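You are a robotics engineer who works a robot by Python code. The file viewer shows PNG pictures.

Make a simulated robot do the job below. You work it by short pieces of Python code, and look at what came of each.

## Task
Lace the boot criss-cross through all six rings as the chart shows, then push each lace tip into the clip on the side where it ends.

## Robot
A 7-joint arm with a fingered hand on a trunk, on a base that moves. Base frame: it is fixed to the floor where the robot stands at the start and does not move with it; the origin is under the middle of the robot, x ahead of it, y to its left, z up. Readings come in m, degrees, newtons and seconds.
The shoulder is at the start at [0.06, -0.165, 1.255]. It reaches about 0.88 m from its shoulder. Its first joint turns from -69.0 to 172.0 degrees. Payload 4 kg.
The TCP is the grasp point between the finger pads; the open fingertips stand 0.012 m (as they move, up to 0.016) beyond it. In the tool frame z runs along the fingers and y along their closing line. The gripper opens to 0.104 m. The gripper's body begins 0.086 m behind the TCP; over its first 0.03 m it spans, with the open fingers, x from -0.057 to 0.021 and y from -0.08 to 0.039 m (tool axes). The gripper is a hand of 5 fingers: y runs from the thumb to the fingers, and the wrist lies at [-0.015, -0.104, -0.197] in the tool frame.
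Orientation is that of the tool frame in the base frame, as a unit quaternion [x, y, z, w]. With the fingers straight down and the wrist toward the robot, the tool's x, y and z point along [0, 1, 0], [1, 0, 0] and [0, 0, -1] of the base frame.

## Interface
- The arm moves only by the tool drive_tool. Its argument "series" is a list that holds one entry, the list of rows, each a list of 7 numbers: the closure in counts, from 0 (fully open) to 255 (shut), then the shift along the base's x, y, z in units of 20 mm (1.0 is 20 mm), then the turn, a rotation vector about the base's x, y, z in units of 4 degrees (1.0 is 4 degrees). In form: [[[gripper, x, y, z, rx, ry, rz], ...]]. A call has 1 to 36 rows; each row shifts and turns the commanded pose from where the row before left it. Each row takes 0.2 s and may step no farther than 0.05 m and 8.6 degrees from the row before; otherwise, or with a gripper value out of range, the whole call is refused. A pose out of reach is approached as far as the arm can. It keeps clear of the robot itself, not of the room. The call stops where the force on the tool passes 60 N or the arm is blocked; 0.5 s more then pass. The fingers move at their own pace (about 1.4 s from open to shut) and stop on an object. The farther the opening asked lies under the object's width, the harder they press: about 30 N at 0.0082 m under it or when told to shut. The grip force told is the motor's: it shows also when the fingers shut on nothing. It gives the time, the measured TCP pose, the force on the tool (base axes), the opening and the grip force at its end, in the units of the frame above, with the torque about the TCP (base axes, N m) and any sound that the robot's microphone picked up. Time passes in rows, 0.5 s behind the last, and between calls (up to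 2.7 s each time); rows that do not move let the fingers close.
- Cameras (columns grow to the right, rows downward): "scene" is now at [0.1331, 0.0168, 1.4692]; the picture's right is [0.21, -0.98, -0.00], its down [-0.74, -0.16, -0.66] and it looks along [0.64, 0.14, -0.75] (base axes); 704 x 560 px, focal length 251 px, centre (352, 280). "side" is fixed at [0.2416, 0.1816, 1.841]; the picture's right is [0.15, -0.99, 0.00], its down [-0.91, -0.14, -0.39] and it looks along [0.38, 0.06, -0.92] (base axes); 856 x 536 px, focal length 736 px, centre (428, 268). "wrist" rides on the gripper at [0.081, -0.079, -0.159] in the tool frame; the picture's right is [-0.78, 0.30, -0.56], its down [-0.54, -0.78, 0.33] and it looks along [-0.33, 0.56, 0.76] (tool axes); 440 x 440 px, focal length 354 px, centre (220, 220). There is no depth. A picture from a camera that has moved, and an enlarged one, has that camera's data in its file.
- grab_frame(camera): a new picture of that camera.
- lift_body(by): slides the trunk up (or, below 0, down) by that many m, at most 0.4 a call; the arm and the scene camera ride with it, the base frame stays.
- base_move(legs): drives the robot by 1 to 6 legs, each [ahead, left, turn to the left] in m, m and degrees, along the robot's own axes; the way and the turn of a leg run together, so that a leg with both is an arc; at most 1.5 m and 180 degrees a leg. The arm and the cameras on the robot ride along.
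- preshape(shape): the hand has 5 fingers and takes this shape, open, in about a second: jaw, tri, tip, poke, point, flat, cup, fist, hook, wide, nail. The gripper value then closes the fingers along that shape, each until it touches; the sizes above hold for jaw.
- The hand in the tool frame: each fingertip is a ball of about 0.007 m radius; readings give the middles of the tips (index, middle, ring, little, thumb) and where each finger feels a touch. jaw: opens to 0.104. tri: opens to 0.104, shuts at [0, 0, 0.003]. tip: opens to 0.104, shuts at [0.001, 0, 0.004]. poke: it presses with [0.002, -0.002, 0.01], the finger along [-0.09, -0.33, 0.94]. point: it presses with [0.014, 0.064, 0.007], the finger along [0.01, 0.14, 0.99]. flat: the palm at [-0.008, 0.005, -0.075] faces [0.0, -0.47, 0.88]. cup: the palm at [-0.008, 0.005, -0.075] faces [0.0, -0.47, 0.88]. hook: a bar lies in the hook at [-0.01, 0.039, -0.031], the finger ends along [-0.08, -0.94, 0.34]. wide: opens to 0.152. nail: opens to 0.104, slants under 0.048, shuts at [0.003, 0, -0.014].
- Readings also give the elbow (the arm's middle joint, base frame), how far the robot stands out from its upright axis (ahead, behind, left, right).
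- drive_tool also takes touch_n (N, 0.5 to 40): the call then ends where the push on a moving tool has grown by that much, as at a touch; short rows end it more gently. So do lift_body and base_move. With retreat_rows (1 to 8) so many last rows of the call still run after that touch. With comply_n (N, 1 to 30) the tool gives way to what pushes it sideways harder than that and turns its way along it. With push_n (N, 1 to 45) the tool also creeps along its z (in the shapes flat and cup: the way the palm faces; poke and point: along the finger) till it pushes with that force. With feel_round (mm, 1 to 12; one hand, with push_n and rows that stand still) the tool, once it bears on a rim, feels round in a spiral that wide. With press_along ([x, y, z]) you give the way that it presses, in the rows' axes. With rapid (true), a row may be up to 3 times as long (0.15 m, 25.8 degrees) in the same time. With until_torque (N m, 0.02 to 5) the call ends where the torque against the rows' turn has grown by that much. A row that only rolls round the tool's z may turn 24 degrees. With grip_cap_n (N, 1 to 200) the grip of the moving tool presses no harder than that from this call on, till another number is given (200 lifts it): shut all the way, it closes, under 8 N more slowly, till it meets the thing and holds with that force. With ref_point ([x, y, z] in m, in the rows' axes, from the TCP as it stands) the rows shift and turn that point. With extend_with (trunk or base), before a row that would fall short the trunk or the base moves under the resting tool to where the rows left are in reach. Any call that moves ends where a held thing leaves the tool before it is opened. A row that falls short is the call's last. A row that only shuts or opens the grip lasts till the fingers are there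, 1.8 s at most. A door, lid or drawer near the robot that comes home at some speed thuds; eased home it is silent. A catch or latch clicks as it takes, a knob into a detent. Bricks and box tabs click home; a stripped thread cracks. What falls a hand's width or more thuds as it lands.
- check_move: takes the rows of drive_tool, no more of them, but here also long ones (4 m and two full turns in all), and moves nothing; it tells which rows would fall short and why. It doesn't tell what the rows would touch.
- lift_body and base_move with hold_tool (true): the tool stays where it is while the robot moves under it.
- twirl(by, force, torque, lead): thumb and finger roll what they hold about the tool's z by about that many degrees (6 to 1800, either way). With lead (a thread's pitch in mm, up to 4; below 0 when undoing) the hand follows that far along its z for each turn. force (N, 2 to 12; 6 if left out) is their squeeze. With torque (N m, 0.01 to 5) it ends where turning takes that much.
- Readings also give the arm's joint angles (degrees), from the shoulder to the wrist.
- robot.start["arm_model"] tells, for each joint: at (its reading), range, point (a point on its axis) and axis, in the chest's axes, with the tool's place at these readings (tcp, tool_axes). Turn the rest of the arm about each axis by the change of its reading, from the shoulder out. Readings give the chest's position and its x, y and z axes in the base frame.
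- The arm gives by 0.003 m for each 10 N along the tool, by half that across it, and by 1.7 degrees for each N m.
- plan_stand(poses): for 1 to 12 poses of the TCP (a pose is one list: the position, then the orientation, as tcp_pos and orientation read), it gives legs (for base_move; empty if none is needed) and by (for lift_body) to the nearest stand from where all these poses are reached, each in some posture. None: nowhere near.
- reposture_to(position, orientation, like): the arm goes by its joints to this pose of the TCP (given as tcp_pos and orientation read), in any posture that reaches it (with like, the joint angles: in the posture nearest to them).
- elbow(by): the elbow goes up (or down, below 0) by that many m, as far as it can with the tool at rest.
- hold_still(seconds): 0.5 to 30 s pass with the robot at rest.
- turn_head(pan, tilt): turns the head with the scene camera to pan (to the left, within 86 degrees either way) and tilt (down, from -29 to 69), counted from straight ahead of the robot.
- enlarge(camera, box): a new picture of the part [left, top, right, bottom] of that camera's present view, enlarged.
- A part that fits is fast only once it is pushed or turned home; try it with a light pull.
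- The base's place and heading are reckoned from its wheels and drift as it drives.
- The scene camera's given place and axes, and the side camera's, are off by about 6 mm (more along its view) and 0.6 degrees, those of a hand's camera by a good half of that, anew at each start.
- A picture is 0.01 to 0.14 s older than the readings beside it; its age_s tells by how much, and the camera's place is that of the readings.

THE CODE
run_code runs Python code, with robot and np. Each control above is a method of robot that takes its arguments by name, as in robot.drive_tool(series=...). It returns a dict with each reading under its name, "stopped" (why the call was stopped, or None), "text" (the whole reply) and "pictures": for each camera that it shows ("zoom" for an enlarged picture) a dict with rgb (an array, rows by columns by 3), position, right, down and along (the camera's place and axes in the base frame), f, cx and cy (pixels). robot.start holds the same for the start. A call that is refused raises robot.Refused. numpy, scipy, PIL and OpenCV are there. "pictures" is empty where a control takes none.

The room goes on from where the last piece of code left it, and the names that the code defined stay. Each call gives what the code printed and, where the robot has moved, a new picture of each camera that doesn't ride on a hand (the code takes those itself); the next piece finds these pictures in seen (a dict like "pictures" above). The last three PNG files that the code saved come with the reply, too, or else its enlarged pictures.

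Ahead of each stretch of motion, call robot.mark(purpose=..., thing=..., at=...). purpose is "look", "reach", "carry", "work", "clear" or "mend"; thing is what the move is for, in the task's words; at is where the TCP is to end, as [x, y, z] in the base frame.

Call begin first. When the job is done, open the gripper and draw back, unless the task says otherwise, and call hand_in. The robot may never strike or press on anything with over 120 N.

Request:
begin()

```text
The code runs in /workdir/runs/start0.
time_s: 0.0
tcp_pos: [0.3238, 0.2037, 1.2448]
orientation: [0.707, 0.707, 0.0, -0.001]
contact_force: [0.1, -0.9, -0.3]
moment: [-0.04, -0.03, 0.02]
width: 0.1036
grasp_force: 0.0
shape: jaw
fingertips: [[0.0058, 0.0578, 0.0029], [-0.0109, 0.0592, 0.0044], [-0.0284, 0.0582, -0.0003], [-0.0428, 0.0565, -0.0193], [0.0002, -0.059, 0.0011]]
joint angles: [125.1, -5.7, -79.1, 106.1, -88.8, 101.1, -68.3]
elbow: [0.3352, -0.1117, 1.4534]
trunk travel left (down, up): [-0.75, 0.16]
robot x, y, heading: [0.0015, 0.0032, 0.3]
stands out: [0.415, 0.24, 0.24, 0.24]
chest position: [0.0031, -0.0007, 1.2542]
chest axes: [[1.0, 0.0, -0.002], [0.0, 1.0, 0.0002], [0.002, -0.0002, 1.0]]
head pan, tilt: [12.1, 48.8]
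at 0 s; pictures: scene, side
```

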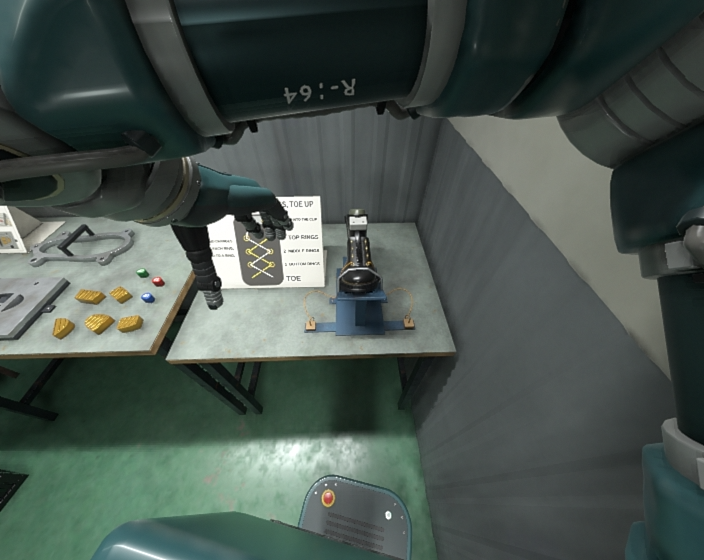

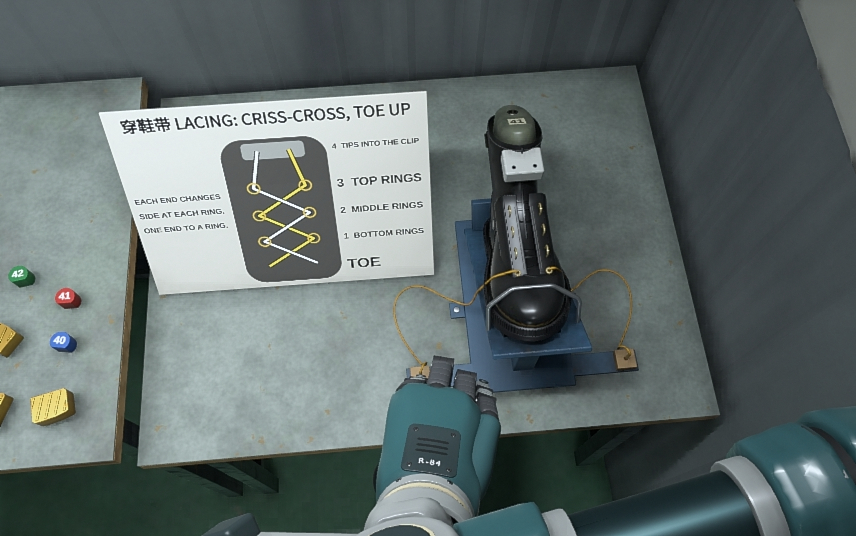

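```python
print(robot.start.keys())
print(robot.start["arm_model"])
for k,p in robot.start["pictures"].items():
    print(k,{a:b for a,b in p.items() if a!='rgb'})
r=robot.enlarge(camera="side",box=[100,80,450,300])
r=robot.enlarge(camera="side",box=[380,90,660,400])
r=robot.enlarge(camera="scene",box=[290,195,430,345])
print(r['text'])
```

```text
dict_keys(['stopped', 'text', 'time_s', 'tcp_pos', 'orientation', 'contact_force', 'moment', 'width', 'grasp_force', 'shape', 'fingertips', 'joint angles', 'elbow', 'trunk travel left (down, up)', 'robot x, y, heading', 'stands out', 'chest position', 'chest axes', 'head pan, tilt', 'pictures', 'arm_model'])
{'at': [125.09, -5.71, -79.14, 106.08, -88.84, 101.1, -68.26], 'range': [[-66.0, 170.0], [-23.0, 147.0], [-147.0, 147.0], [2.0, 144.0], [-164.0, 164.0], [-115.0, 115.0], [-172.0, 172.0]], 'point': [[0.0575, -0.0947, 0.0], [0.0575, -0.1647, 0.0001], [0.1404, -0.1546, 0.0586], [0.3301, -0.1113, 0.197], [0.3031, -0.0107, 0.2019], [0.2147, 0.1877, 0.1877], [0.2479, 0.1877, 0.1439]], 'axis': [[0.0, -1.0, 0.0002], [0.5765, -0.0002, -0.8171], [0.813, 0.0997, 0.5736], [-0.5508, -0.1873, 0.8133], [-0.4063, 0.9114, -0.0652], [-0.74, -0.3701, -0.5617], [0.6042, 0.0011, -0.7968]], 'slides': [False, False, False, False, False, False, False], 'tcp': [0.3197, 0.2029, -0.0092], 'tool_axes': [[-0.0005, 1.0, 0.001], [1.0, 0.0005, 0.003], [0.003, 0.001, -1.0]]}
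scene {'position': array([0.1331, 0.0168, 1.4692]), 'right': array([ 2.091e-01, -9.779e-01, -6.000e-04]), 'down': array([-0.737 , -0.1572, -0.6573]), 'along': array([ 0.6427,  0.1379, -0.7536]), 'f': 251.4, 'cx': 352.0, 'cy': 280.0, 'age_s': 0.094}
wrist {'position': array([0.245 , 0.2835, 1.4035]), 'right': array([ 0.2974, -0.7769,  0.5551]), 'down': array([-0.7778, -0.5343, -0.331 ]), 'along': array([ 0.5537, -0.3333, -0.7632]), 'f': 354.3, 'cx': 220.0, 'cy': 220.0, 'age_s': 0.089}
side {'position': array([0.2416, 0.1816, 1.841 ]), 'right': array([ 0.1505, -0.9886,  0.    ]), 'down': array([-0.9118, -0.1388, -0.3865]), 'along': array([ 0.3821,  0.0582, -0.9223]), 'f': 736.3, 'cx': 428.0, 'cy': 268.0, 'age_s': 0.067}
3.73 times; it has an f, cx and cy of its own
at 0 s; pictures: 002_zoom.png, 003_zoom.png, 004_zoom.png
```

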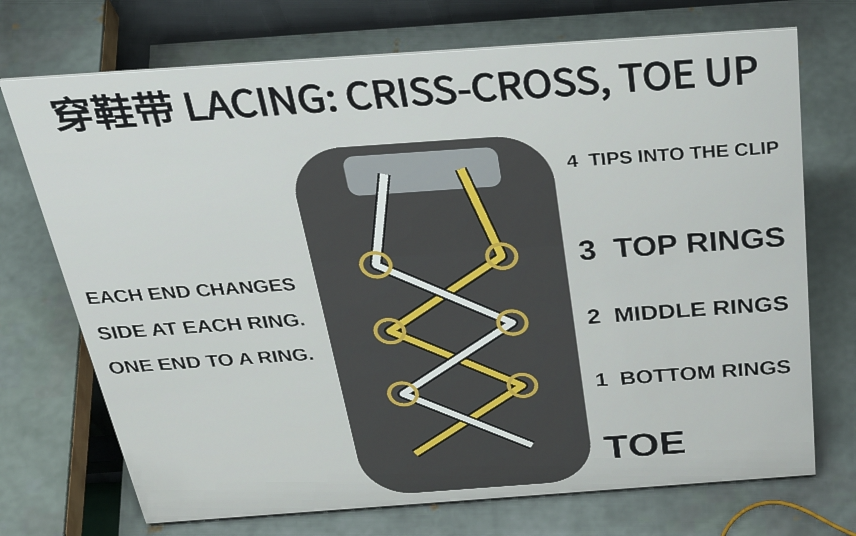

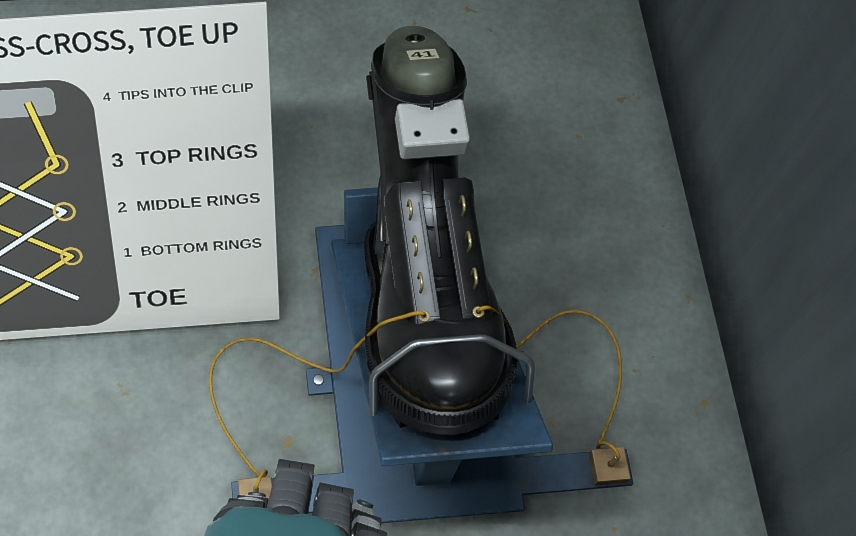

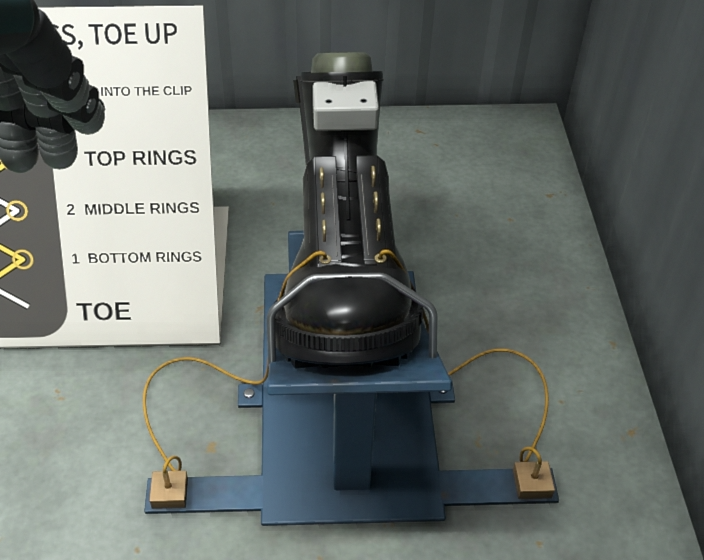

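```python
Z={}
Z['s_ring']=robot.enlarge(camera="side",box=[455,185,597,285])['pictures']['zoom']
Z['s_clip']=robot.enlarge(camera="side",box=[455,110,597,200])['pictures']['zoom']
Z['c_ring']=robot.enlarge(camera="scene",box=[325,205,395,280])['pictures']['zoom']
print(Z['c_ring']['rgb'].shape, Z['c_ring']['f'])
```

```text
(560, 704, 3) 1877.2
at 0 s; pictures: 005_zoom.png, 006_zoom.png, 007_zoom.png
```

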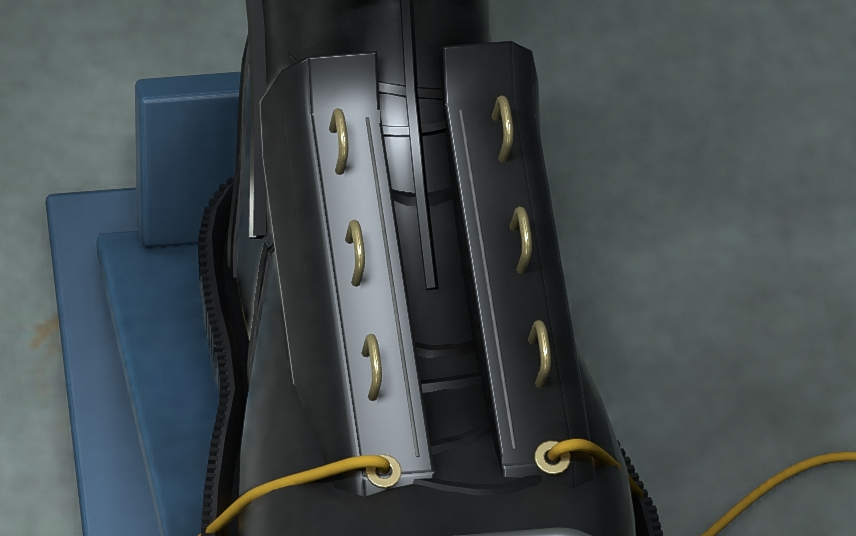

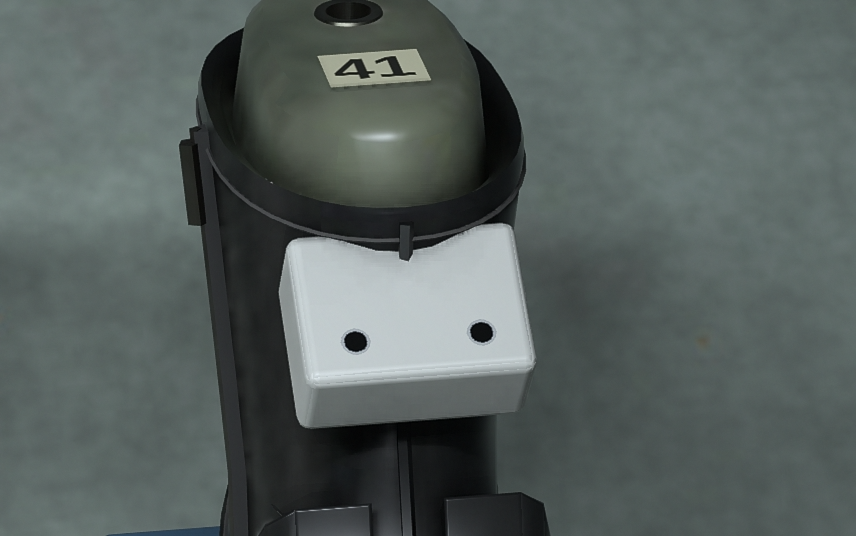

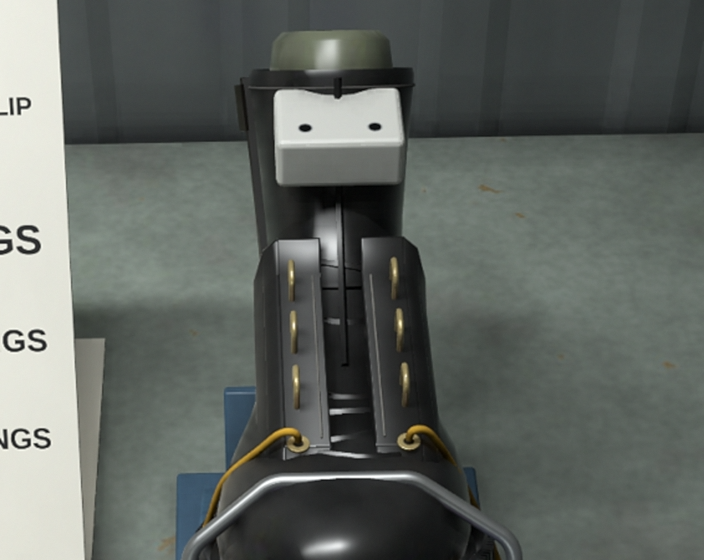

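```python
Z['s_tipR']=robot.enlarge(camera="side",box=[560,300,690,390])['pictures']['zoom']
Z['c_tipR']=robot.enlarge(camera="scene",box=[375,285,435,340])['pictures']['zoom']
Z['c_tipL']=robot.enlarge(camera="scene",box=[285,285,345,340])['pictures']['zoom']
```

```text
at 0 s; pictures: 008_zoom.png, 009_zoom.png, 010_zoom.png
```

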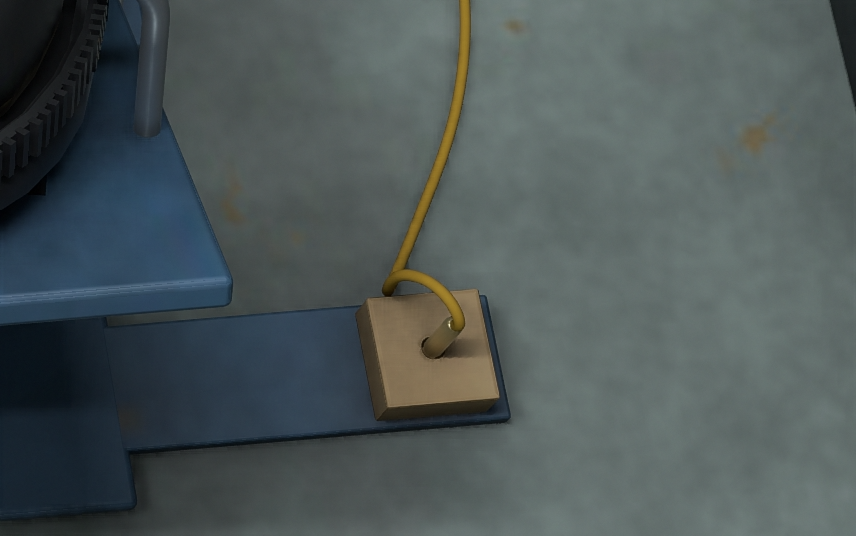

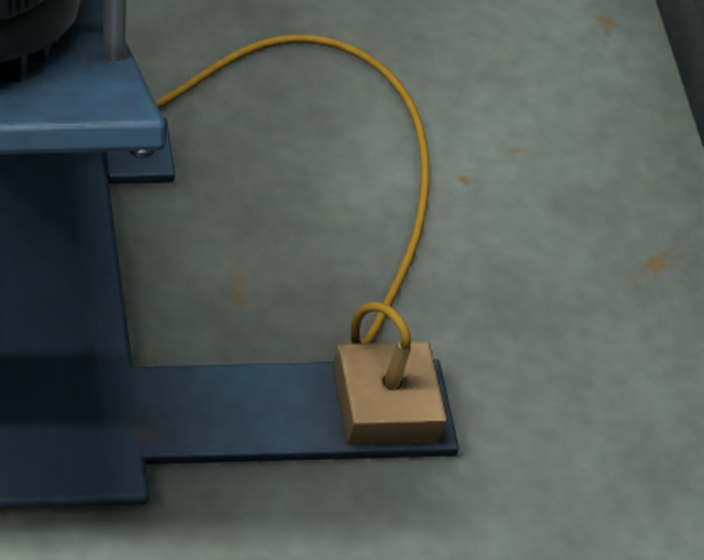

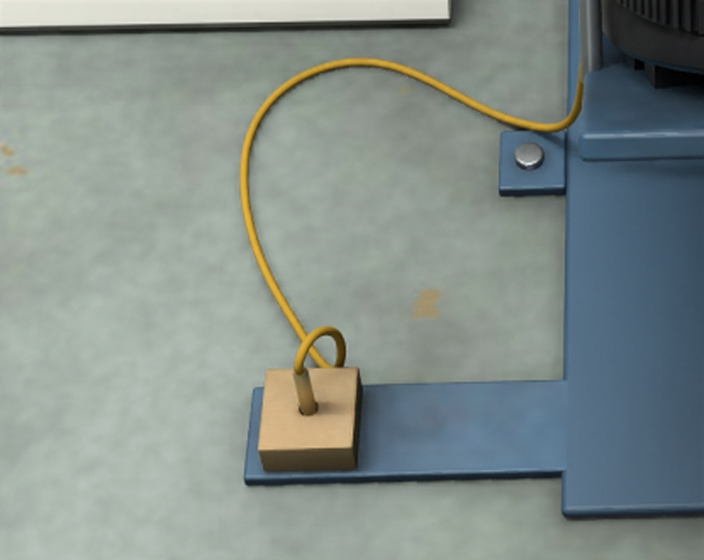

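```python
from PIL import Image, ImageDraw
from scipy.spatial.transform import Rotation as Rot
np.set_printoptions(precision=4,suppress=True,linewidth=160)
def ray(p,u,v):
    d=p['along']+p['right']*(u-p['cx'])/p['f']+p['down']*(v-p['cy'])/p['f']
    return np.array(p['position']),d/np.linalg.norm(d)
def proj(p,X):
    d=np.array(X)-p['position']
    z=d@p['along']
    return np.array([p['cx']+p['f']*(d@p['right'])/z,p['cy']+p['f']*(d@p['down'])/z]).T
def tri(*obs):
    A=np.zeros((3,3));b=np.zeros(3);rs=[]
    for p,u,v in obs:
        o,d=ray(p,u,v);M=np.eye(3)-np.outer(d,d);A+=M;b+=M@o;rs.append((o,M))
    X=np.linalg.solve(A,b)
    return X,[round(float(np.linalg.norm(M@(X-o))),4) for o,M in rs]
S=Z['s_ring'];C=Z['c_ring']
pts={'eyeL':((S,384,470),(C,298,443)),'eyeR':((S,552,457),(C,409,441)),
'L1':((S,374,367),(C,296,385)),'L2':((S,357,252),(C,294,331)),'L3':((S,341,141),(C,291,280)),
'R1':((S,544,353),(C,405,383)),'R2':((S,525,239),(C,400,329)),'R3':((S,506,128),(C,394,277)),
'clipL':((Z['s_clip'],355,341),(C,305,128)),'clipR':((Z['s_clip'],481,332),(C,375,126)),
'flapLtop_in':((S,376,53),(C,318,239)),'flapRtop_in':((S,444,45),(C,362,237)),
'flapLbot_in':((S,433,472),(C,330,447)),'flapRbot_in':((S,503,466),(C,376,445)),
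'holeR':((Z['s_tipR'],432,347),(Z['c_tipR'],392,382)),'tipRtop':((Z['s_tipR'],455,324),(Z['c_tipR'],403,345)),
'blkR_fl':((Z['s_tipR'],386,407),(Z['c_tipR'],351,423)),'blkR_fr':((Z['s_tipR'],499,398),(Z['c_tipR'],446,421)),
'blkR_br':((Z['s_tipR'],478,290),(Z['c_tipR'],429,342)),
'plateR':((Z['s_tipR'],510,420),(Z['c_tipR'],458,452)),
'standcorner':((Z['s_tipR'],231,280),(Z['c_tipR'],165,122)),
'clipFL':((Z['s_clip'],310,383),(C,277,148)),'clipFR':((Z['s_clip'],534,364),(C,406,144)),
'clipFLb':((Z['s_clip'],301,427),(C,277,185)),'clipFRb':((Z['s_clip'],518,412),(C,403,183)),
}
P0={}
for k,o in pts.items():
    P0[k],e=tri(*o);print(k,P0[k],e)
Image.fromarray(robot.start['pictures']['wrist']['rgb']).resize((880,880)).save('w.png')
```

```text
eyeL [0.6146 0.12   0.9698] [0.0022, 0.0022]
eyeR [0.6242 0.0802 0.9697] [0.0027, 0.0027]
L1 [0.6377 0.1257 0.9769] [0.0022, 0.0022]
L2 [0.6677 0.1329 0.9765] [0.0022, 0.0022]
L3 [0.6969 0.1402 0.9768] [0.0021, 0.0021]
R1 [0.6475 0.0857 0.9769] [0.0023, 0.0023]
R2 [0.6771 0.0928 0.9768] [0.0023, 0.0023]
R3 [0.7061 0.1003 0.9777] [0.0023, 0.0023]
clipL [0.738  0.1436 1.0201] [0.0024, 0.0024]
clipR [0.744  0.1168 1.0208] [0.0027, 0.0027]
flapLtop_in [0.7212 0.1343 0.9792] [0.0022, 0.0022]
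flapRtop_in [0.7263 0.1174 0.9789] [0.0026, 0.0026]
flapLbot_in [0.6165 0.1083 0.9684] [0.0023, 0.0023]
flapRbot_in [0.6203 0.0917 0.9691] [0.0025, 0.0025]
holeR [ 0.5839 -0.0679  0.777 ] [0.0036, 0.0036]
tipRtop [ 0.5833 -0.0678  0.7993] [0.0033, 0.0033]
blkR_fl [ 0.5666 -0.0569  0.777 ] [0.0032, 0.0032]
blkR_fr [ 0.573  -0.085   0.7775] [0.0036, 0.0036]
blkR_br [ 0.5997 -0.0781  0.7791] [0.0035, 0.0035]
plateR [ 0.5724 -0.0916  0.7622] [0.0035, 0.0035]
standcorner [0.5375 0.0148 0.9479] [0.0032, 0.0032]
clipFL [0.7282 0.1524 1.0164] [0.0019, 0.0019]
clipFR [0.7407 0.104  1.0163] [0.0031, 0.0031]
clipFLb [0.7273 0.1524 0.9989] [0.0021, 0.0021]
clipFRb [0.7392 0.1044 0.9981] [0.0034, 0.0034]
at 0 s; pictures: w.png
```

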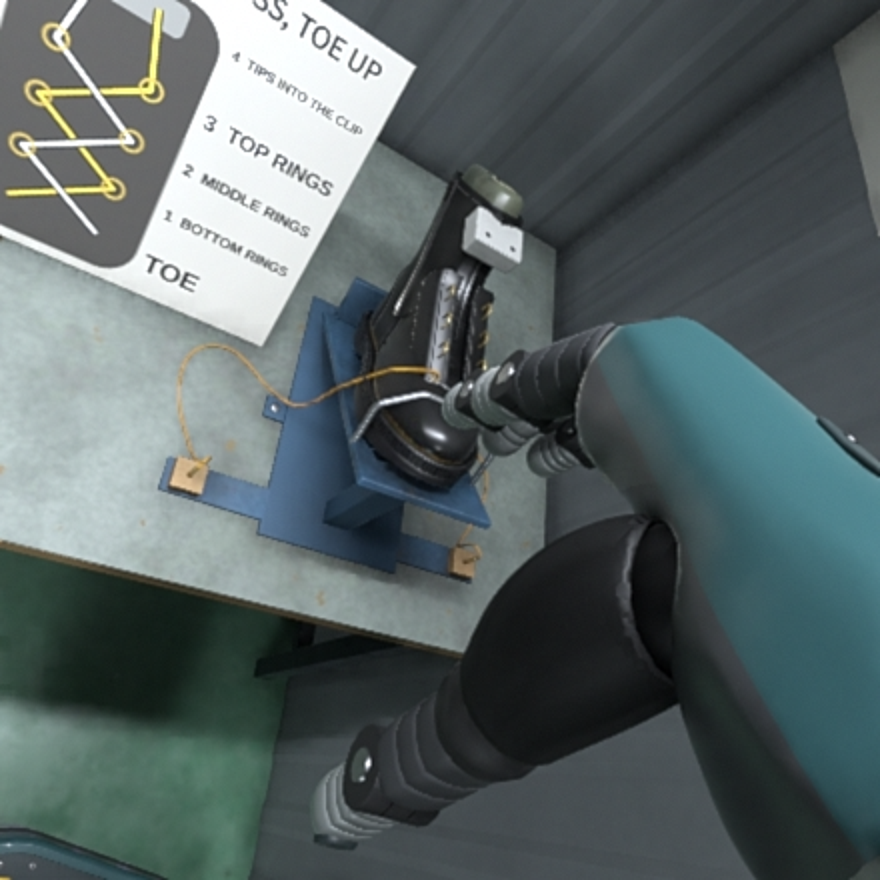

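```python
Z['w_ring']=robot.enlarge(camera="wrist",box=[195,120,269,194])['pictures']['zoom']
Z['w_tipL']=robot.enlarge(camera="wrist",box=[60,195,134,269])['pictures']['zoom']
Z['w_boot']=robot.enlarge(camera="wrist",box=[130,70,350,300])['pictures']['zoom']
```

```text
at 0 s; pictures: 011_zoom.png, 012_zoom.png, 013_zoom.png
```

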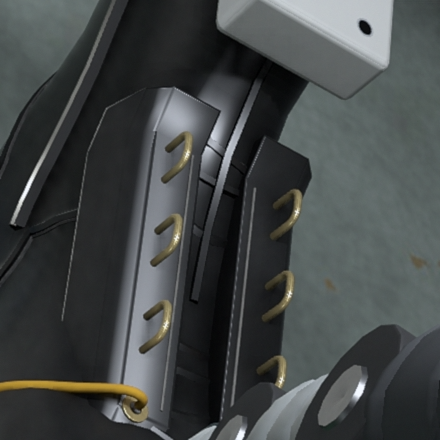

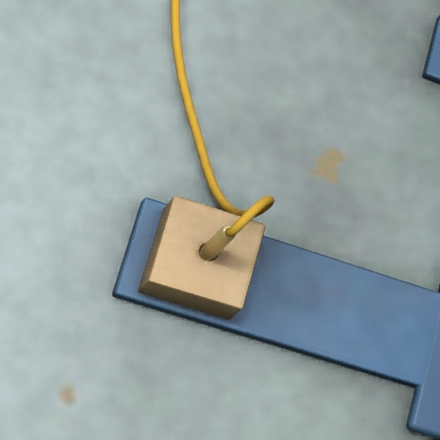

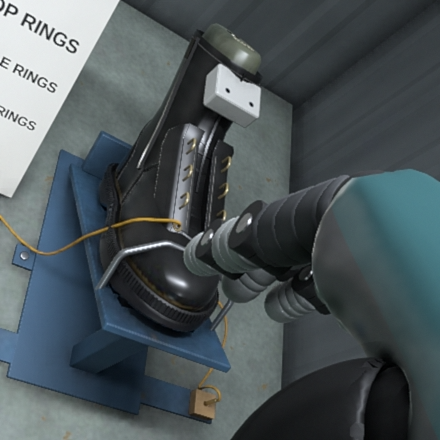

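```python
import time
sc=robot.start['pictures']['scene'];sd=robot.start['pictures']['side'];wr=robot.start['pictures']['wrist']
def onz(p,u,v,z):
    o,d=ray(p,u,v);return o+d*(z-o[2])/d[2]
for n,o in {'tabFR':((sc,456,351),(sd,719,414)),'tabFL':((sc,167,361),(sd,137,466)),'tabBR':((sc,415,223),(sd,637,66)),
  'chartTR':((sc,320,196),(sd,426,91)),'chartBR':((sc,324,287),(sd,434,275))}.items():
    print(n,tri(*o))
print('wall',onz(sc,415,430,0),onz(sc,440,555,0))
print('holeL',tri((Z['c_tipL'],308,408),(Z['w_tipL'],208,251)),tri((Z['c_tipL'],301,372),(Z['w_tipL'],228,232)))
print('L1',tri((S,374,367),(C,296,385),(Z['w_ring'],166,320)))
print('clipR',tri((Z['s_clip'],481,332),(C,375,126),(Z['w_ring'],365,27)))
Z['s_hand']=robot.enlarge(camera="side",box=[330,330,560,536])['pictures']['zoom']
Z['c_hand']=robot.enlarge(camera="scene",box=[130,140,330,320])['pictures']['zoom']
import os;print(os.listdir('.'))
```

```text
tabFR (array([ 0.5244, -0.2126,  0.7612]), [0.0048, 0.0048])
tabFL (array([0.323 , 0.6218, 0.7449]), [0.0014, 0.0014])
tabBR (array([ 1.129 , -0.0632,  0.7694]), [0.0028, 0.0028])
chartTR (array([0.8223, 0.2707, 1.0414]), [0.0022, 0.0022])
chartBR (array([0.676 , 0.2375, 0.7687]), [0.0009, 0.0009])
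wall [ 0.4605 -0.2408  0.    ] [ 0.043  -0.3586  0.    ]
holeL (array([0.5064, 0.2293, 0.7849]), [0.0007, 0.0007]) (array([0.5063, 0.229 , 0.8053]), [0.001, 0.001])
L1 (array([0.6352, 0.1248, 0.9799]), [0.003, 0.0018, 0.0015])
clipR (array([0.7436, 0.1162, 1.0192]), [0.0029, 0.0032, 0.0028])
['now.json', '.link', '.new', '.mark', 'w.png', '.shown', 'printed.txt', 'pics']
at 0 s; pictures: 014_zoom.png, 015_zoom.png
```

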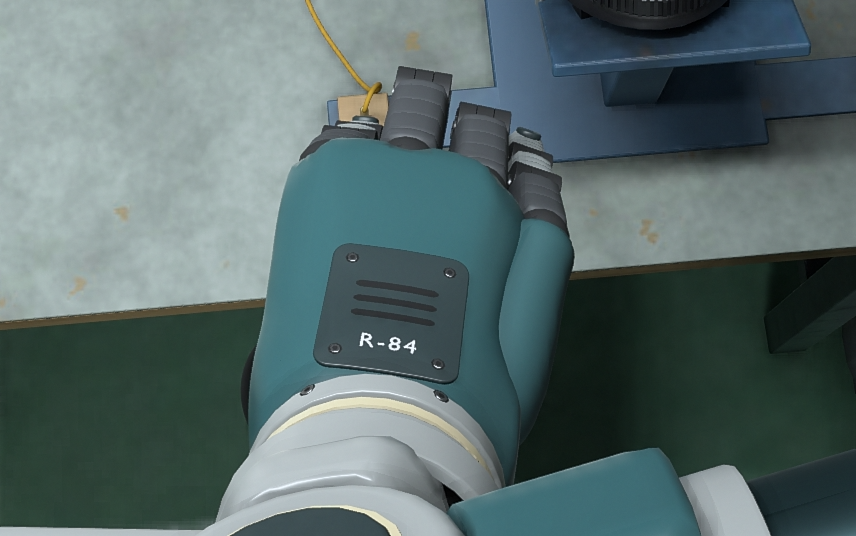

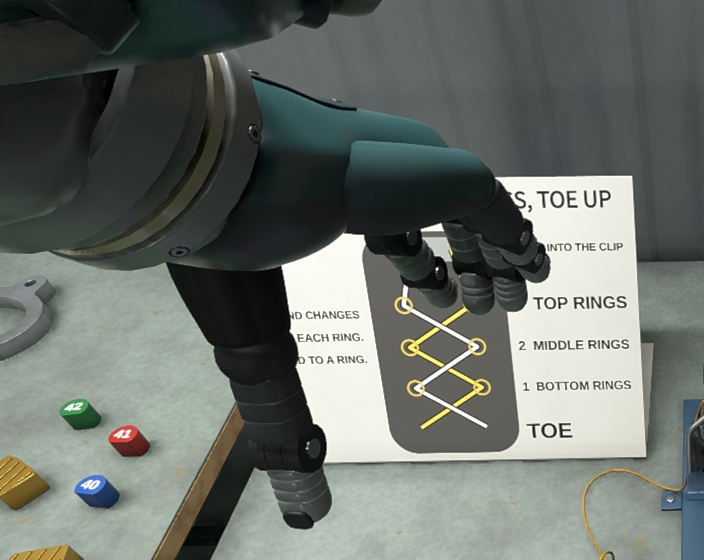

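```python
robot.mark(purpose="reach",thing="left lace tip",at=[0.507,0.229,0.80])
r=robot.preshape(shape="tip");print(r['text'])
Z['c_hand2']=robot.enlarge(camera="scene",box=[160,160,330,320])['pictures']['zoom']
Z['s_hand2']=robot.enlarge(camera="side",box=[330,330,560,536])['pictures']['zoom']
p=robot.grab_frame(camera='wrist')['pictures']['wrist']
Image.fromarray(Z['c_hand2']['rgb']).save('a.png');Image.fromarray(Z['s_hand2']['rgb']).save('b.png')
Image.fromarray(p['rgb']).resize((880,880)).save('w.png')
```

```text
time_s: 0.9
tcp_pos: [0.3238, 0.2042, 1.2446]
orientation: [0.707, 0.707, 0.0, -0.001]
contact_force: [-0.3, 0.2, 0.2]
moment: [0.02, 0.02, -0.04]
width: 0.1031
grasp_force: 0.1
shape: tip
fingertips: [[0.0007, 0.0576, 0.0026], [-0.0089, -0.0027, -0.0415], [-0.0254, -0.0084, -0.0495], [-0.0371, -0.0079, -0.0556], [0.0002, -0.059, 0.0011]]
joint angles: [125.1, -5.8, -79.2, 106.0, -88.8, 101.1, -68.3]
elbow: [0.3296, -0.1117, 1.4503]
trunk travel left (down, up): [-0.75, 0.16]
robot x, y, heading: [0.0015, 0.0032, 0.3]
stands out: [0.415, 0.24, 0.24, 0.24]
chest position: [0.003, -0.0006, 1.2542]
chest axes: [[1.0, 0.0, -0.0019], [0.0, 1.0, 0.0002], [0.0019, -0.0002, 1.0]]
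head pan, tilt: [12.1, 48.8]
at 1 s; pictures: scene, side, a.png, b.png, w.png
```

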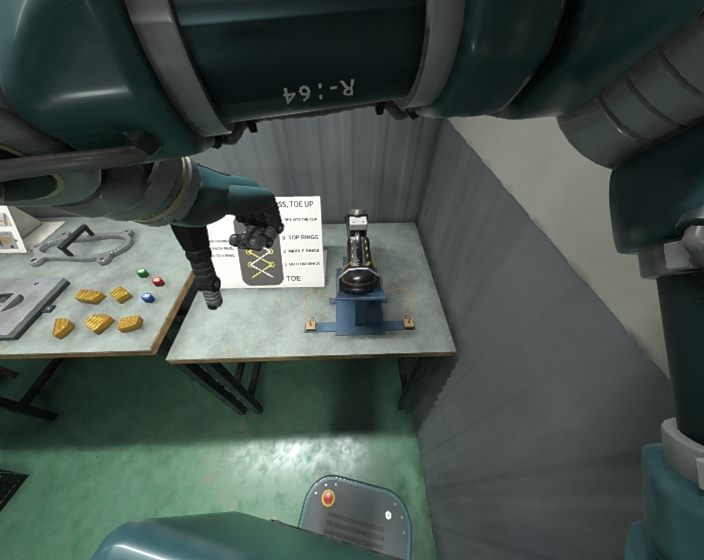

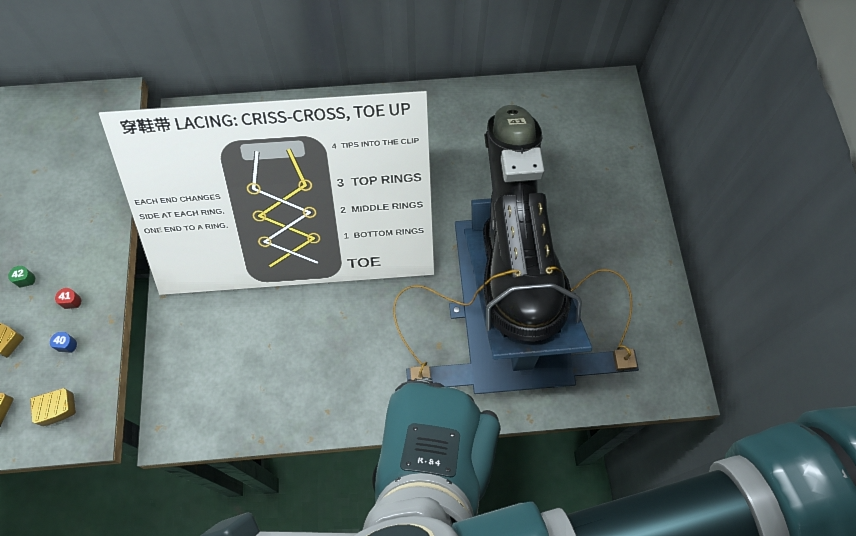

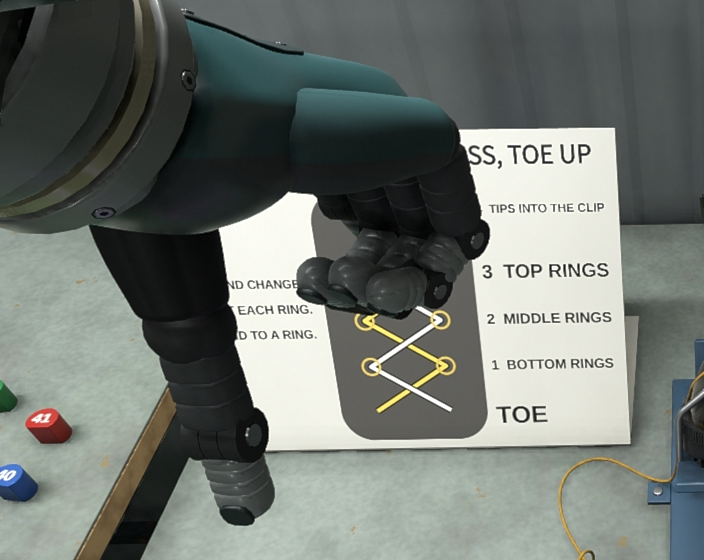

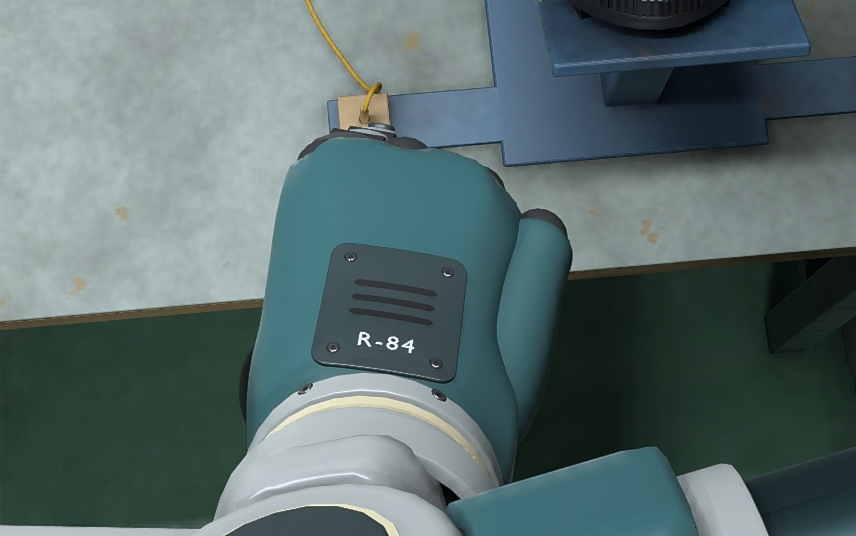

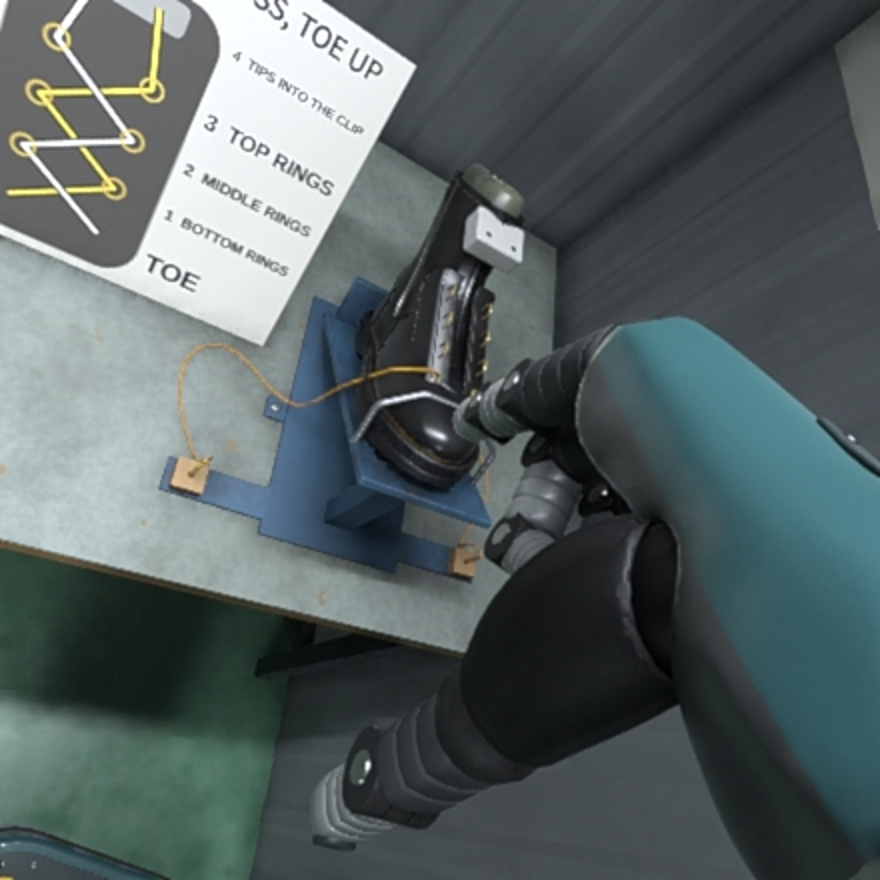

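```python
from scipy.optimize import least_squares
AM=robot.start['arm_model']
q0=np.array(AM['at']);AX=np.array(AM['axis']);AX/=np.linalg.norm(AX,axis=1)[:,None];PT=np.array(AM['point']);RG=np.array(AM['range'])
T0=np.array(AM['tcp']);R0=Rot.from_matrix(np.array(AM['tool_axes']).T).as_matrix()
def fk(q):
    R=np.eye(3);t=np.zeros(3);pts=[];axs=[]
    for i in range(7):
        pts.append(R@PT[i]+t);axs.append(R@AX[i])
        Ri=Rot.from_rotvec(AX[i]*np.radians(q[i]-q0[i])).as_matrix()
        t=t+R@(PT[i]-Ri@PT[i]);R=R@Ri
    return R@T0+t,R@R0,np.array(pts),np.array(axs)
print(fk(np.zeros(7)))
def ik(p,R,qs,w=1e-4):
    def f(q):
        a,b,_,_=fk(q)
        return np.r_[(a-p),0.2*Rot.from_matrix(b@R.T).as_rotvec(),w*np.radians(q-qs)]
    s=least_squares(f,np.clip(qs,RG[:,0]+1.1,RG[:,1]-1.1),bounds=(RG[:,0]+1,RG[:,1]-1),x_scale=50.)
    return s.x,np.linalg.norm(s.fun[:6])
Z['s_tipL']=robot.enlarge(camera="side",box=[360,310,502,400])['pictures']['zoom']
Z['s_tab']=robot.enlarge(camera="side",box=[440,260,640,400])['pictures']['zoom']
Z['w_clip']=robot.enlarge(camera="wrist",box=[210,75,284,149])['pictures']['zoom']
```

```text
(array([ 0.0241, -0.1499, -0.8804]), array([[-0.0003,  0.7998, -0.6003],
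       [ 1.    ,  0.0001, -0.0003],
       [-0.0002, -0.6003, -0.7998]]), array([[ 0.0575, -0.0947,  0.    ],
       [ 0.0576, -0.1647, -0.    ],
       [ 0.0578, -0.1648, -0.102 ],
       [ 0.0783, -0.1648, -0.3399],
       [ 0.0585, -0.1648, -0.4423],
       [ 0.0589, -0.1648, -0.6599],
       [ 0.0591, -0.1648, -0.7149]]), array([[ 0.    , -1.    ,  0.0002],
       [-1.    , -0.    , -0.002 ],
       [ 0.002 , -0.0001, -1.    ],
       [ 0.    , -1.    ,  0.0001],
       [ 0.0019, -0.0001, -1.    ],
       [ 0.0002, -1.    ,  0.0002],
       [ 0.0019, -0.0002, -1.    ]]))
at 1 s; pictures: 021_zoom.png, 022_zoom.png, 023_zoom.png
```

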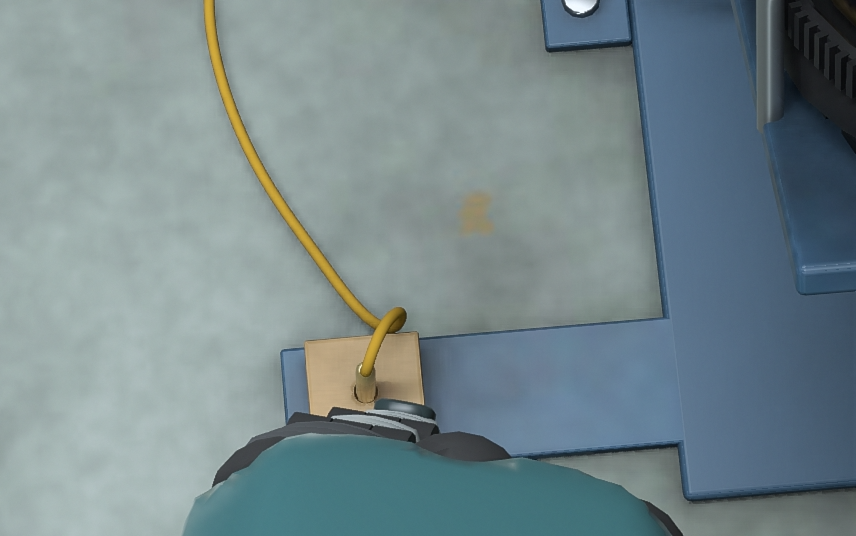

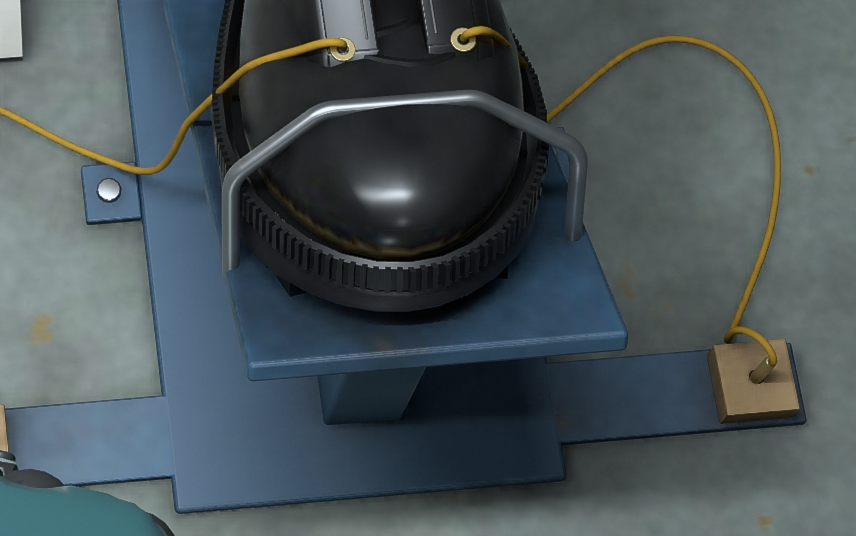

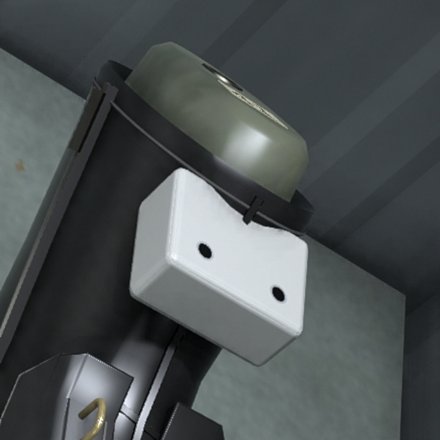

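```python
def camR(p):
    M=np.array([p['right'],p['down'],p['along']],float).T
    return Rot.from_matrix(M).as_matrix()
def corr(p,e):
    R=camR(p);Rn=R@Rot.from_rotvec(e[3:]).as_matrix()
    q=dict(p);q['position']=np.array(p['position'])+R@e[:3];q['right'],q['down'],q['along']=Rn.T
    return q
for k in Z: Z[k]['cam']={'s':'side','c':'scene','w':'wrist'}[k[0]]
sc['cam']='scene';sd['cam']='side';wr['cam']='wrist'
Z['sc']=sc;Z['sd']=sd;Z['wr']=wr
OB={'clipL':[('s_clip',355.5,341.5),('c_ring',305,128),('w_clip',205,250.5)],
'clipR':[('s_clip',481.5,332),('c_ring',375,126.5),('w_clip',278.5,294)],
'eyeL':[('s_ring',384,471),('c_ring',298,443),('w_ring',134,409)],
'eyeR':[('s_ring',552,457),('c_ring',409,441)],
'fLt':[('s_ring',376,53),('c_ring',318.5,239),('w_ring',221,111)],
'fRt':[('s_ring',444,45),('c_ring',362,237),('w_ring',265,136)],
'fLto':[('s_ring',309,58),('c_ring',277,239),('w_ring',175,87)],
'fRto':[('s_ring',511,41),('c_ring',403,236),('w_ring',309,160)],
'holeL':[('s_tipL',366,393),('c_tipL',308,408),('w_tipL',208,251)],
'topL':[('s_tipL',366,370),('c_tipL',301,372),('w_tipL',229,232)],
'bLbl':[('s_tipL',305,341),('c_tipL',265,369),('w_tipL',174,197)],
'bLbr':[('s_tipL',418,332),('c_tipL',361,367),('w_tipL',266,224)],
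'stain':[('s_tipL',477,214),('c_tipL',428,304),('w_tipL',330,165)],
'plL':[('s_tipL',281,350),('c_tipL',251,388),('w_tipL',143,198)],
'plIn':[('s_tipL',679,442),('c_tipL',563,470),('w_tipL',417,384)],
'bolt':[('s_tab',108,189),('c_tipL',529,155),('wr',137,204)],
'holeR':[('s_tipR',432,347),('c_tipR',392,382)],'topR':[('s_tipR',455,324),('c_tipR',403,345)],
'bRfl':[('s_tipR',386,407),('c_tipR',351,423)],'bRfr':[('s_tipR',499,398),('c_tipR',446,421)],
'tabFR':[('sc',456,351),('sd',719,414)],'tabBR':[('sc',415,223),('sd',637,66),('wr',278,125)],
'chartTR':[('sc',320.5,196),('sd',426.5,91),('wr',208,33)],'chartBR':[('sc',324.5,287),('sd',434,275),('wr',131,173)],
}
def bundle(OB,pri,X0=None,verbose=True):
    names=list(OB);cams=list(pri)
    X0=np.array([tri(*[(Z[k],u,v) for k,u,v in OB[n]])[0] for n in names])
    def un(x): return {c:x[6*i:6*i+6] for i,c in enumerate(cams)},x[6*len(cams):].reshape(-1,3)
    def f(x):
        E,X=un(x);out=[];cc={}
        for n,Xn in zip(names,X):
            for k,u,v in OB[n]:
                if k not in cc: cc[k]=corr(Z[k],E[Z[k]['cam']])
                out+=list((proj(cc[k],Xn)-[u,v])/Z[k].get('sig',1.0))
        for c in cams: out+=list((E[c]-pri[c][0])/pri[c][1])
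        return np.array(out)
    s=least_squares(f,np.r_[np.concatenate([pri[c][0] for c in cams]),X0.ravel()],loss='soft_l1',x_scale=1e-3)
    E,X=un(s.x)
    if verbose:
        for c in cams: print(c,E[c][:3]*1000,np.degrees(E[c][3:]))
        for n,Xn in zip(names,X): print(n,Xn,[np.round(proj(corr(Z[k],E[Z[k]['cam']]),Xn)-[u,v],1).tolist() for k,u,v in OB[n]])
    return E,dict(zip(names,X))
sg=np.r_[.0035,.0035,.006,np.radians([.35]*3)]
PRI={'side':(np.zeros(6),sg),'scene':(np.zeros(6),sg),'wrist':(np.zeros(6),sg*0.6)}
E,PX=bundle(OB,PRI)
```

```text
side [ 1.6875  2.1328 -2.9698] [-0.0029  0.0952 -0.0697]
scene [-1.082   3.4871  6.1825] [0.057  0.0044 0.0994]
wrist [ 0.5723 -1.6669 -0.7483] [-0.0689 -0.0069 -0.1327]
clipL [0.7371 0.1419 1.0171] [[-0.0, -0.1], [-0.1, -0.3], [-0.1, 0.4]]
clipR [0.7436 0.1151 1.0171] [[0.1, -0.1], [-0.3, -0.1], [-0.1, 0.2]]
eyeL [0.6117 0.1182 0.9692] [[-0.3, 0.2], [0.3, 0.9], [0.5, -0.6]]
eyeR [0.6215 0.0786 0.9692] [[0.2, -0.1], [-0.4, 0.1]]
fLt [0.7196 0.1324 0.9774] [[-0.2, -0.1], [0.3, -1.0], [-0.3, 0.7]]
fRt [0.725  0.1157 0.9763] [[0.3, 0.2], [-0.1, 0.3], [-0.0, -0.6]]
fLto [0.7158 0.1487 0.9772] [[-0.3, -0.0], [0.3, 0.0], [0.2, 0.1]]
fRto [0.7282 0.0994 0.9771] [[0.3, 0.3], [0.0, 0.2], [-0.1, -0.7]]
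holeL [0.5061 0.2292 0.784 ] [[-0.1, -0.5], [0.0, -0.3], [-0.2, 1.3]]
topL [0.5066 0.229  0.8038] [[0.5, 0.2], [-0.0, -0.3], [-0.5, -0.2]]
bLbl [0.5165 0.2462 0.784 ] [[-0.5, 1.0], [0.7, 0.1], [0.4, -1.5]]
bLbr [0.5239 0.2186 0.7827] [[1.1, -1.1], [-1.6, 0.0], [-0.4, 1.0]]
stain [0.5611 0.2092 0.7655] [[0.3, -0.0], [-0.1, -0.3], [-0.4, 0.1]]
plL [0.5169 0.2528 0.7702] [[-1.0, 1.0], [1.3, -0.0], [0.4, -0.8]]
plIn [0.5095 0.1509 0.7688] [[-0.1, -0.6], [-0.4, 0.5], [0.5, 0.4]]
bolt [0.6214 0.1913 0.7711] [[0.2, -0.1], [-0.3, 0.2], [0.7, -0.6]]
holeR [ 0.5793 -0.068   0.7822] [[0.5, -0.1], [-0.6, 0.2]]
topR [ 0.5789 -0.068   0.8039] [[-0.4, 0.1], [0.5, -0.1]]
bRfl [ 0.5617 -0.057   0.7833] [[-0.5, 0.1], [0.7, -0.2]]
bRfr [ 0.5684 -0.0849  0.7829] [[0.3, -0.1], [-0.3, 0.1]]
tabFR [ 0.5209 -0.2116  0.7649] [[-0.3, 0.0], [0.1, -0.0]]
tabBR [ 1.1327 -0.0655  0.7636] [[0.1, -0.1], [-0.4, -0.3], [0.2, 0.8]]
chartTR [0.8238 0.2691 1.0359] [[-0.4, 0.2], [0.1, -0.1], [0.1, 0.0]]
chartBR [0.6723 0.234  0.7728] [[-0.1, -0.3], [-0.0, -0.1], [-0.1, 0.4]]
at 1 s; pictures: none, as the robot has not moved
```

```python
import cv2
th=np.radians(13.8)
BA=np.array([np.cos(th),np.sin(th),0]);BL=np.array([-np.sin(th),np.cos(th),0]);UP=np.array([0,0,1.])
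BO=(PX['eyeL']+PX['eyeR'])/2
BR=np.array([BA,BL,UP]).T
def toB(X): return (np.array(X)-BO)@BR*1000
def frB(a,l,z): return BO+BR@np.array([a,l,z])/1000
for n in PX: print(n,np.round(toB(PX[n]),1))
def unwarp(p,O,U,V,ur,vr,s=8):
    us=np.arange(ur[0],ur[1],1/s);vs=np.arange(vr[1],vr[0],-1/s)
    uu,vv=np.meshgrid(us,vs)
    X=O+uu[...,None]*U/1000+vv[...,None]*V/1000
    px=proj(p,X.reshape(-1,3)).reshape(len(vs),len(us),2).astype(np.float32)-0.5
    im=cv2.remap(np.ascontiguousarray(p['rgb']),px[...,0],px[...,1],cv2.INTER_CUBIC)
    im=Image.fromarray(im);d=ImageDraw.Draw(im,'RGBA')
    for u in range(int(np.ceil(ur[0]/10))*10,int(ur[1]),10):
        x=(u-ur[0])*s;d.line([x,0,x,im.size[1]],fill=(0,255,255,70));d.text((x+2,2),str(u),fill=(0,255,255,255))
    for v in range(int(np.ceil(vr[0]/10))*10,int(vr[1]),10):
        y=(vr[1]-v)*s;d.line([0,y,im.size[0],y],fill=(0,255,255,70));d.text((2,y+2),str(v),fill=(0,255,255,255))
    return im
def stack(ims,ax=0):
    if ax==0:
        W=max(i.size[0] for i in ims);o=Image.new('RGB',(W,sum(i.size[1] for i in ims)));y=0
        for i in ims:o.paste(i,(0,y));y+=i.size[1]
    else:
        H=max(i.size[1] for i in ims);o=Image.new('RGB',(sum(i.size[0] for i in ims),H));x=0
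        for i in ims:o.paste(i,(x,0));x+=i.size[0]
    return o
W=corr(Z['w_ring'],E['wrist']);Sc=corr(S,E['side']);Cc=corr(C,E['scene'])
stack([unwarp(W,frB(0,l,0),BA,UP,(-10,110),(-12,22),9) for l in (20.4,-20.4)]).save('a.png')
stack([unwarp(p,frB(0,0,0),-BL,BA,(-45,45),(-15,125),5) for p in (Sc,Cc,W)],1).save('b.png')
```

```text
clipL [127.5  13.5  47.9]
clipR [127.4 -14.1  47.9]
eyeL [-0.  20.4  0. ]
eyeR [  0.  -20.4  -0. ]
fLt [108.2   8.5   8.2]
fRt [109.4  -9.    7.1]
fLto [108.4  25.2   8. ]
fRto [108.6 -25.6   7.8]
holeL [ -76.   153.4 -185.2]
topL [ -75.6  153.1 -165.4]
bLbl [ -61.9  167.5 -185.2]
bLbr [ -61.3  138.9 -186.6]
stain [ -27.4  120.8 -203.7]
plL [ -60.   173.7 -199.1]
plIn [ -91.4   76.6 -200.4]
bolt [  26.9   89.1 -198.2]
holeR [ -75.9 -152.7 -187. ]
topR [ -76.3 -152.6 -165.3]
bRfl [ -90.3 -137.8 -186. ]
bRfr [ -90.4 -166.5 -186.4]
tabFR [-166.8 -278.2 -204.3]
tabBR [ 462.1 -282.3 -205.6]
chartTR [242.  116.3  66.6]
chartBR [  86.4  118.4 -196.5]
at 1 s; pictures: a.png, b.png
```

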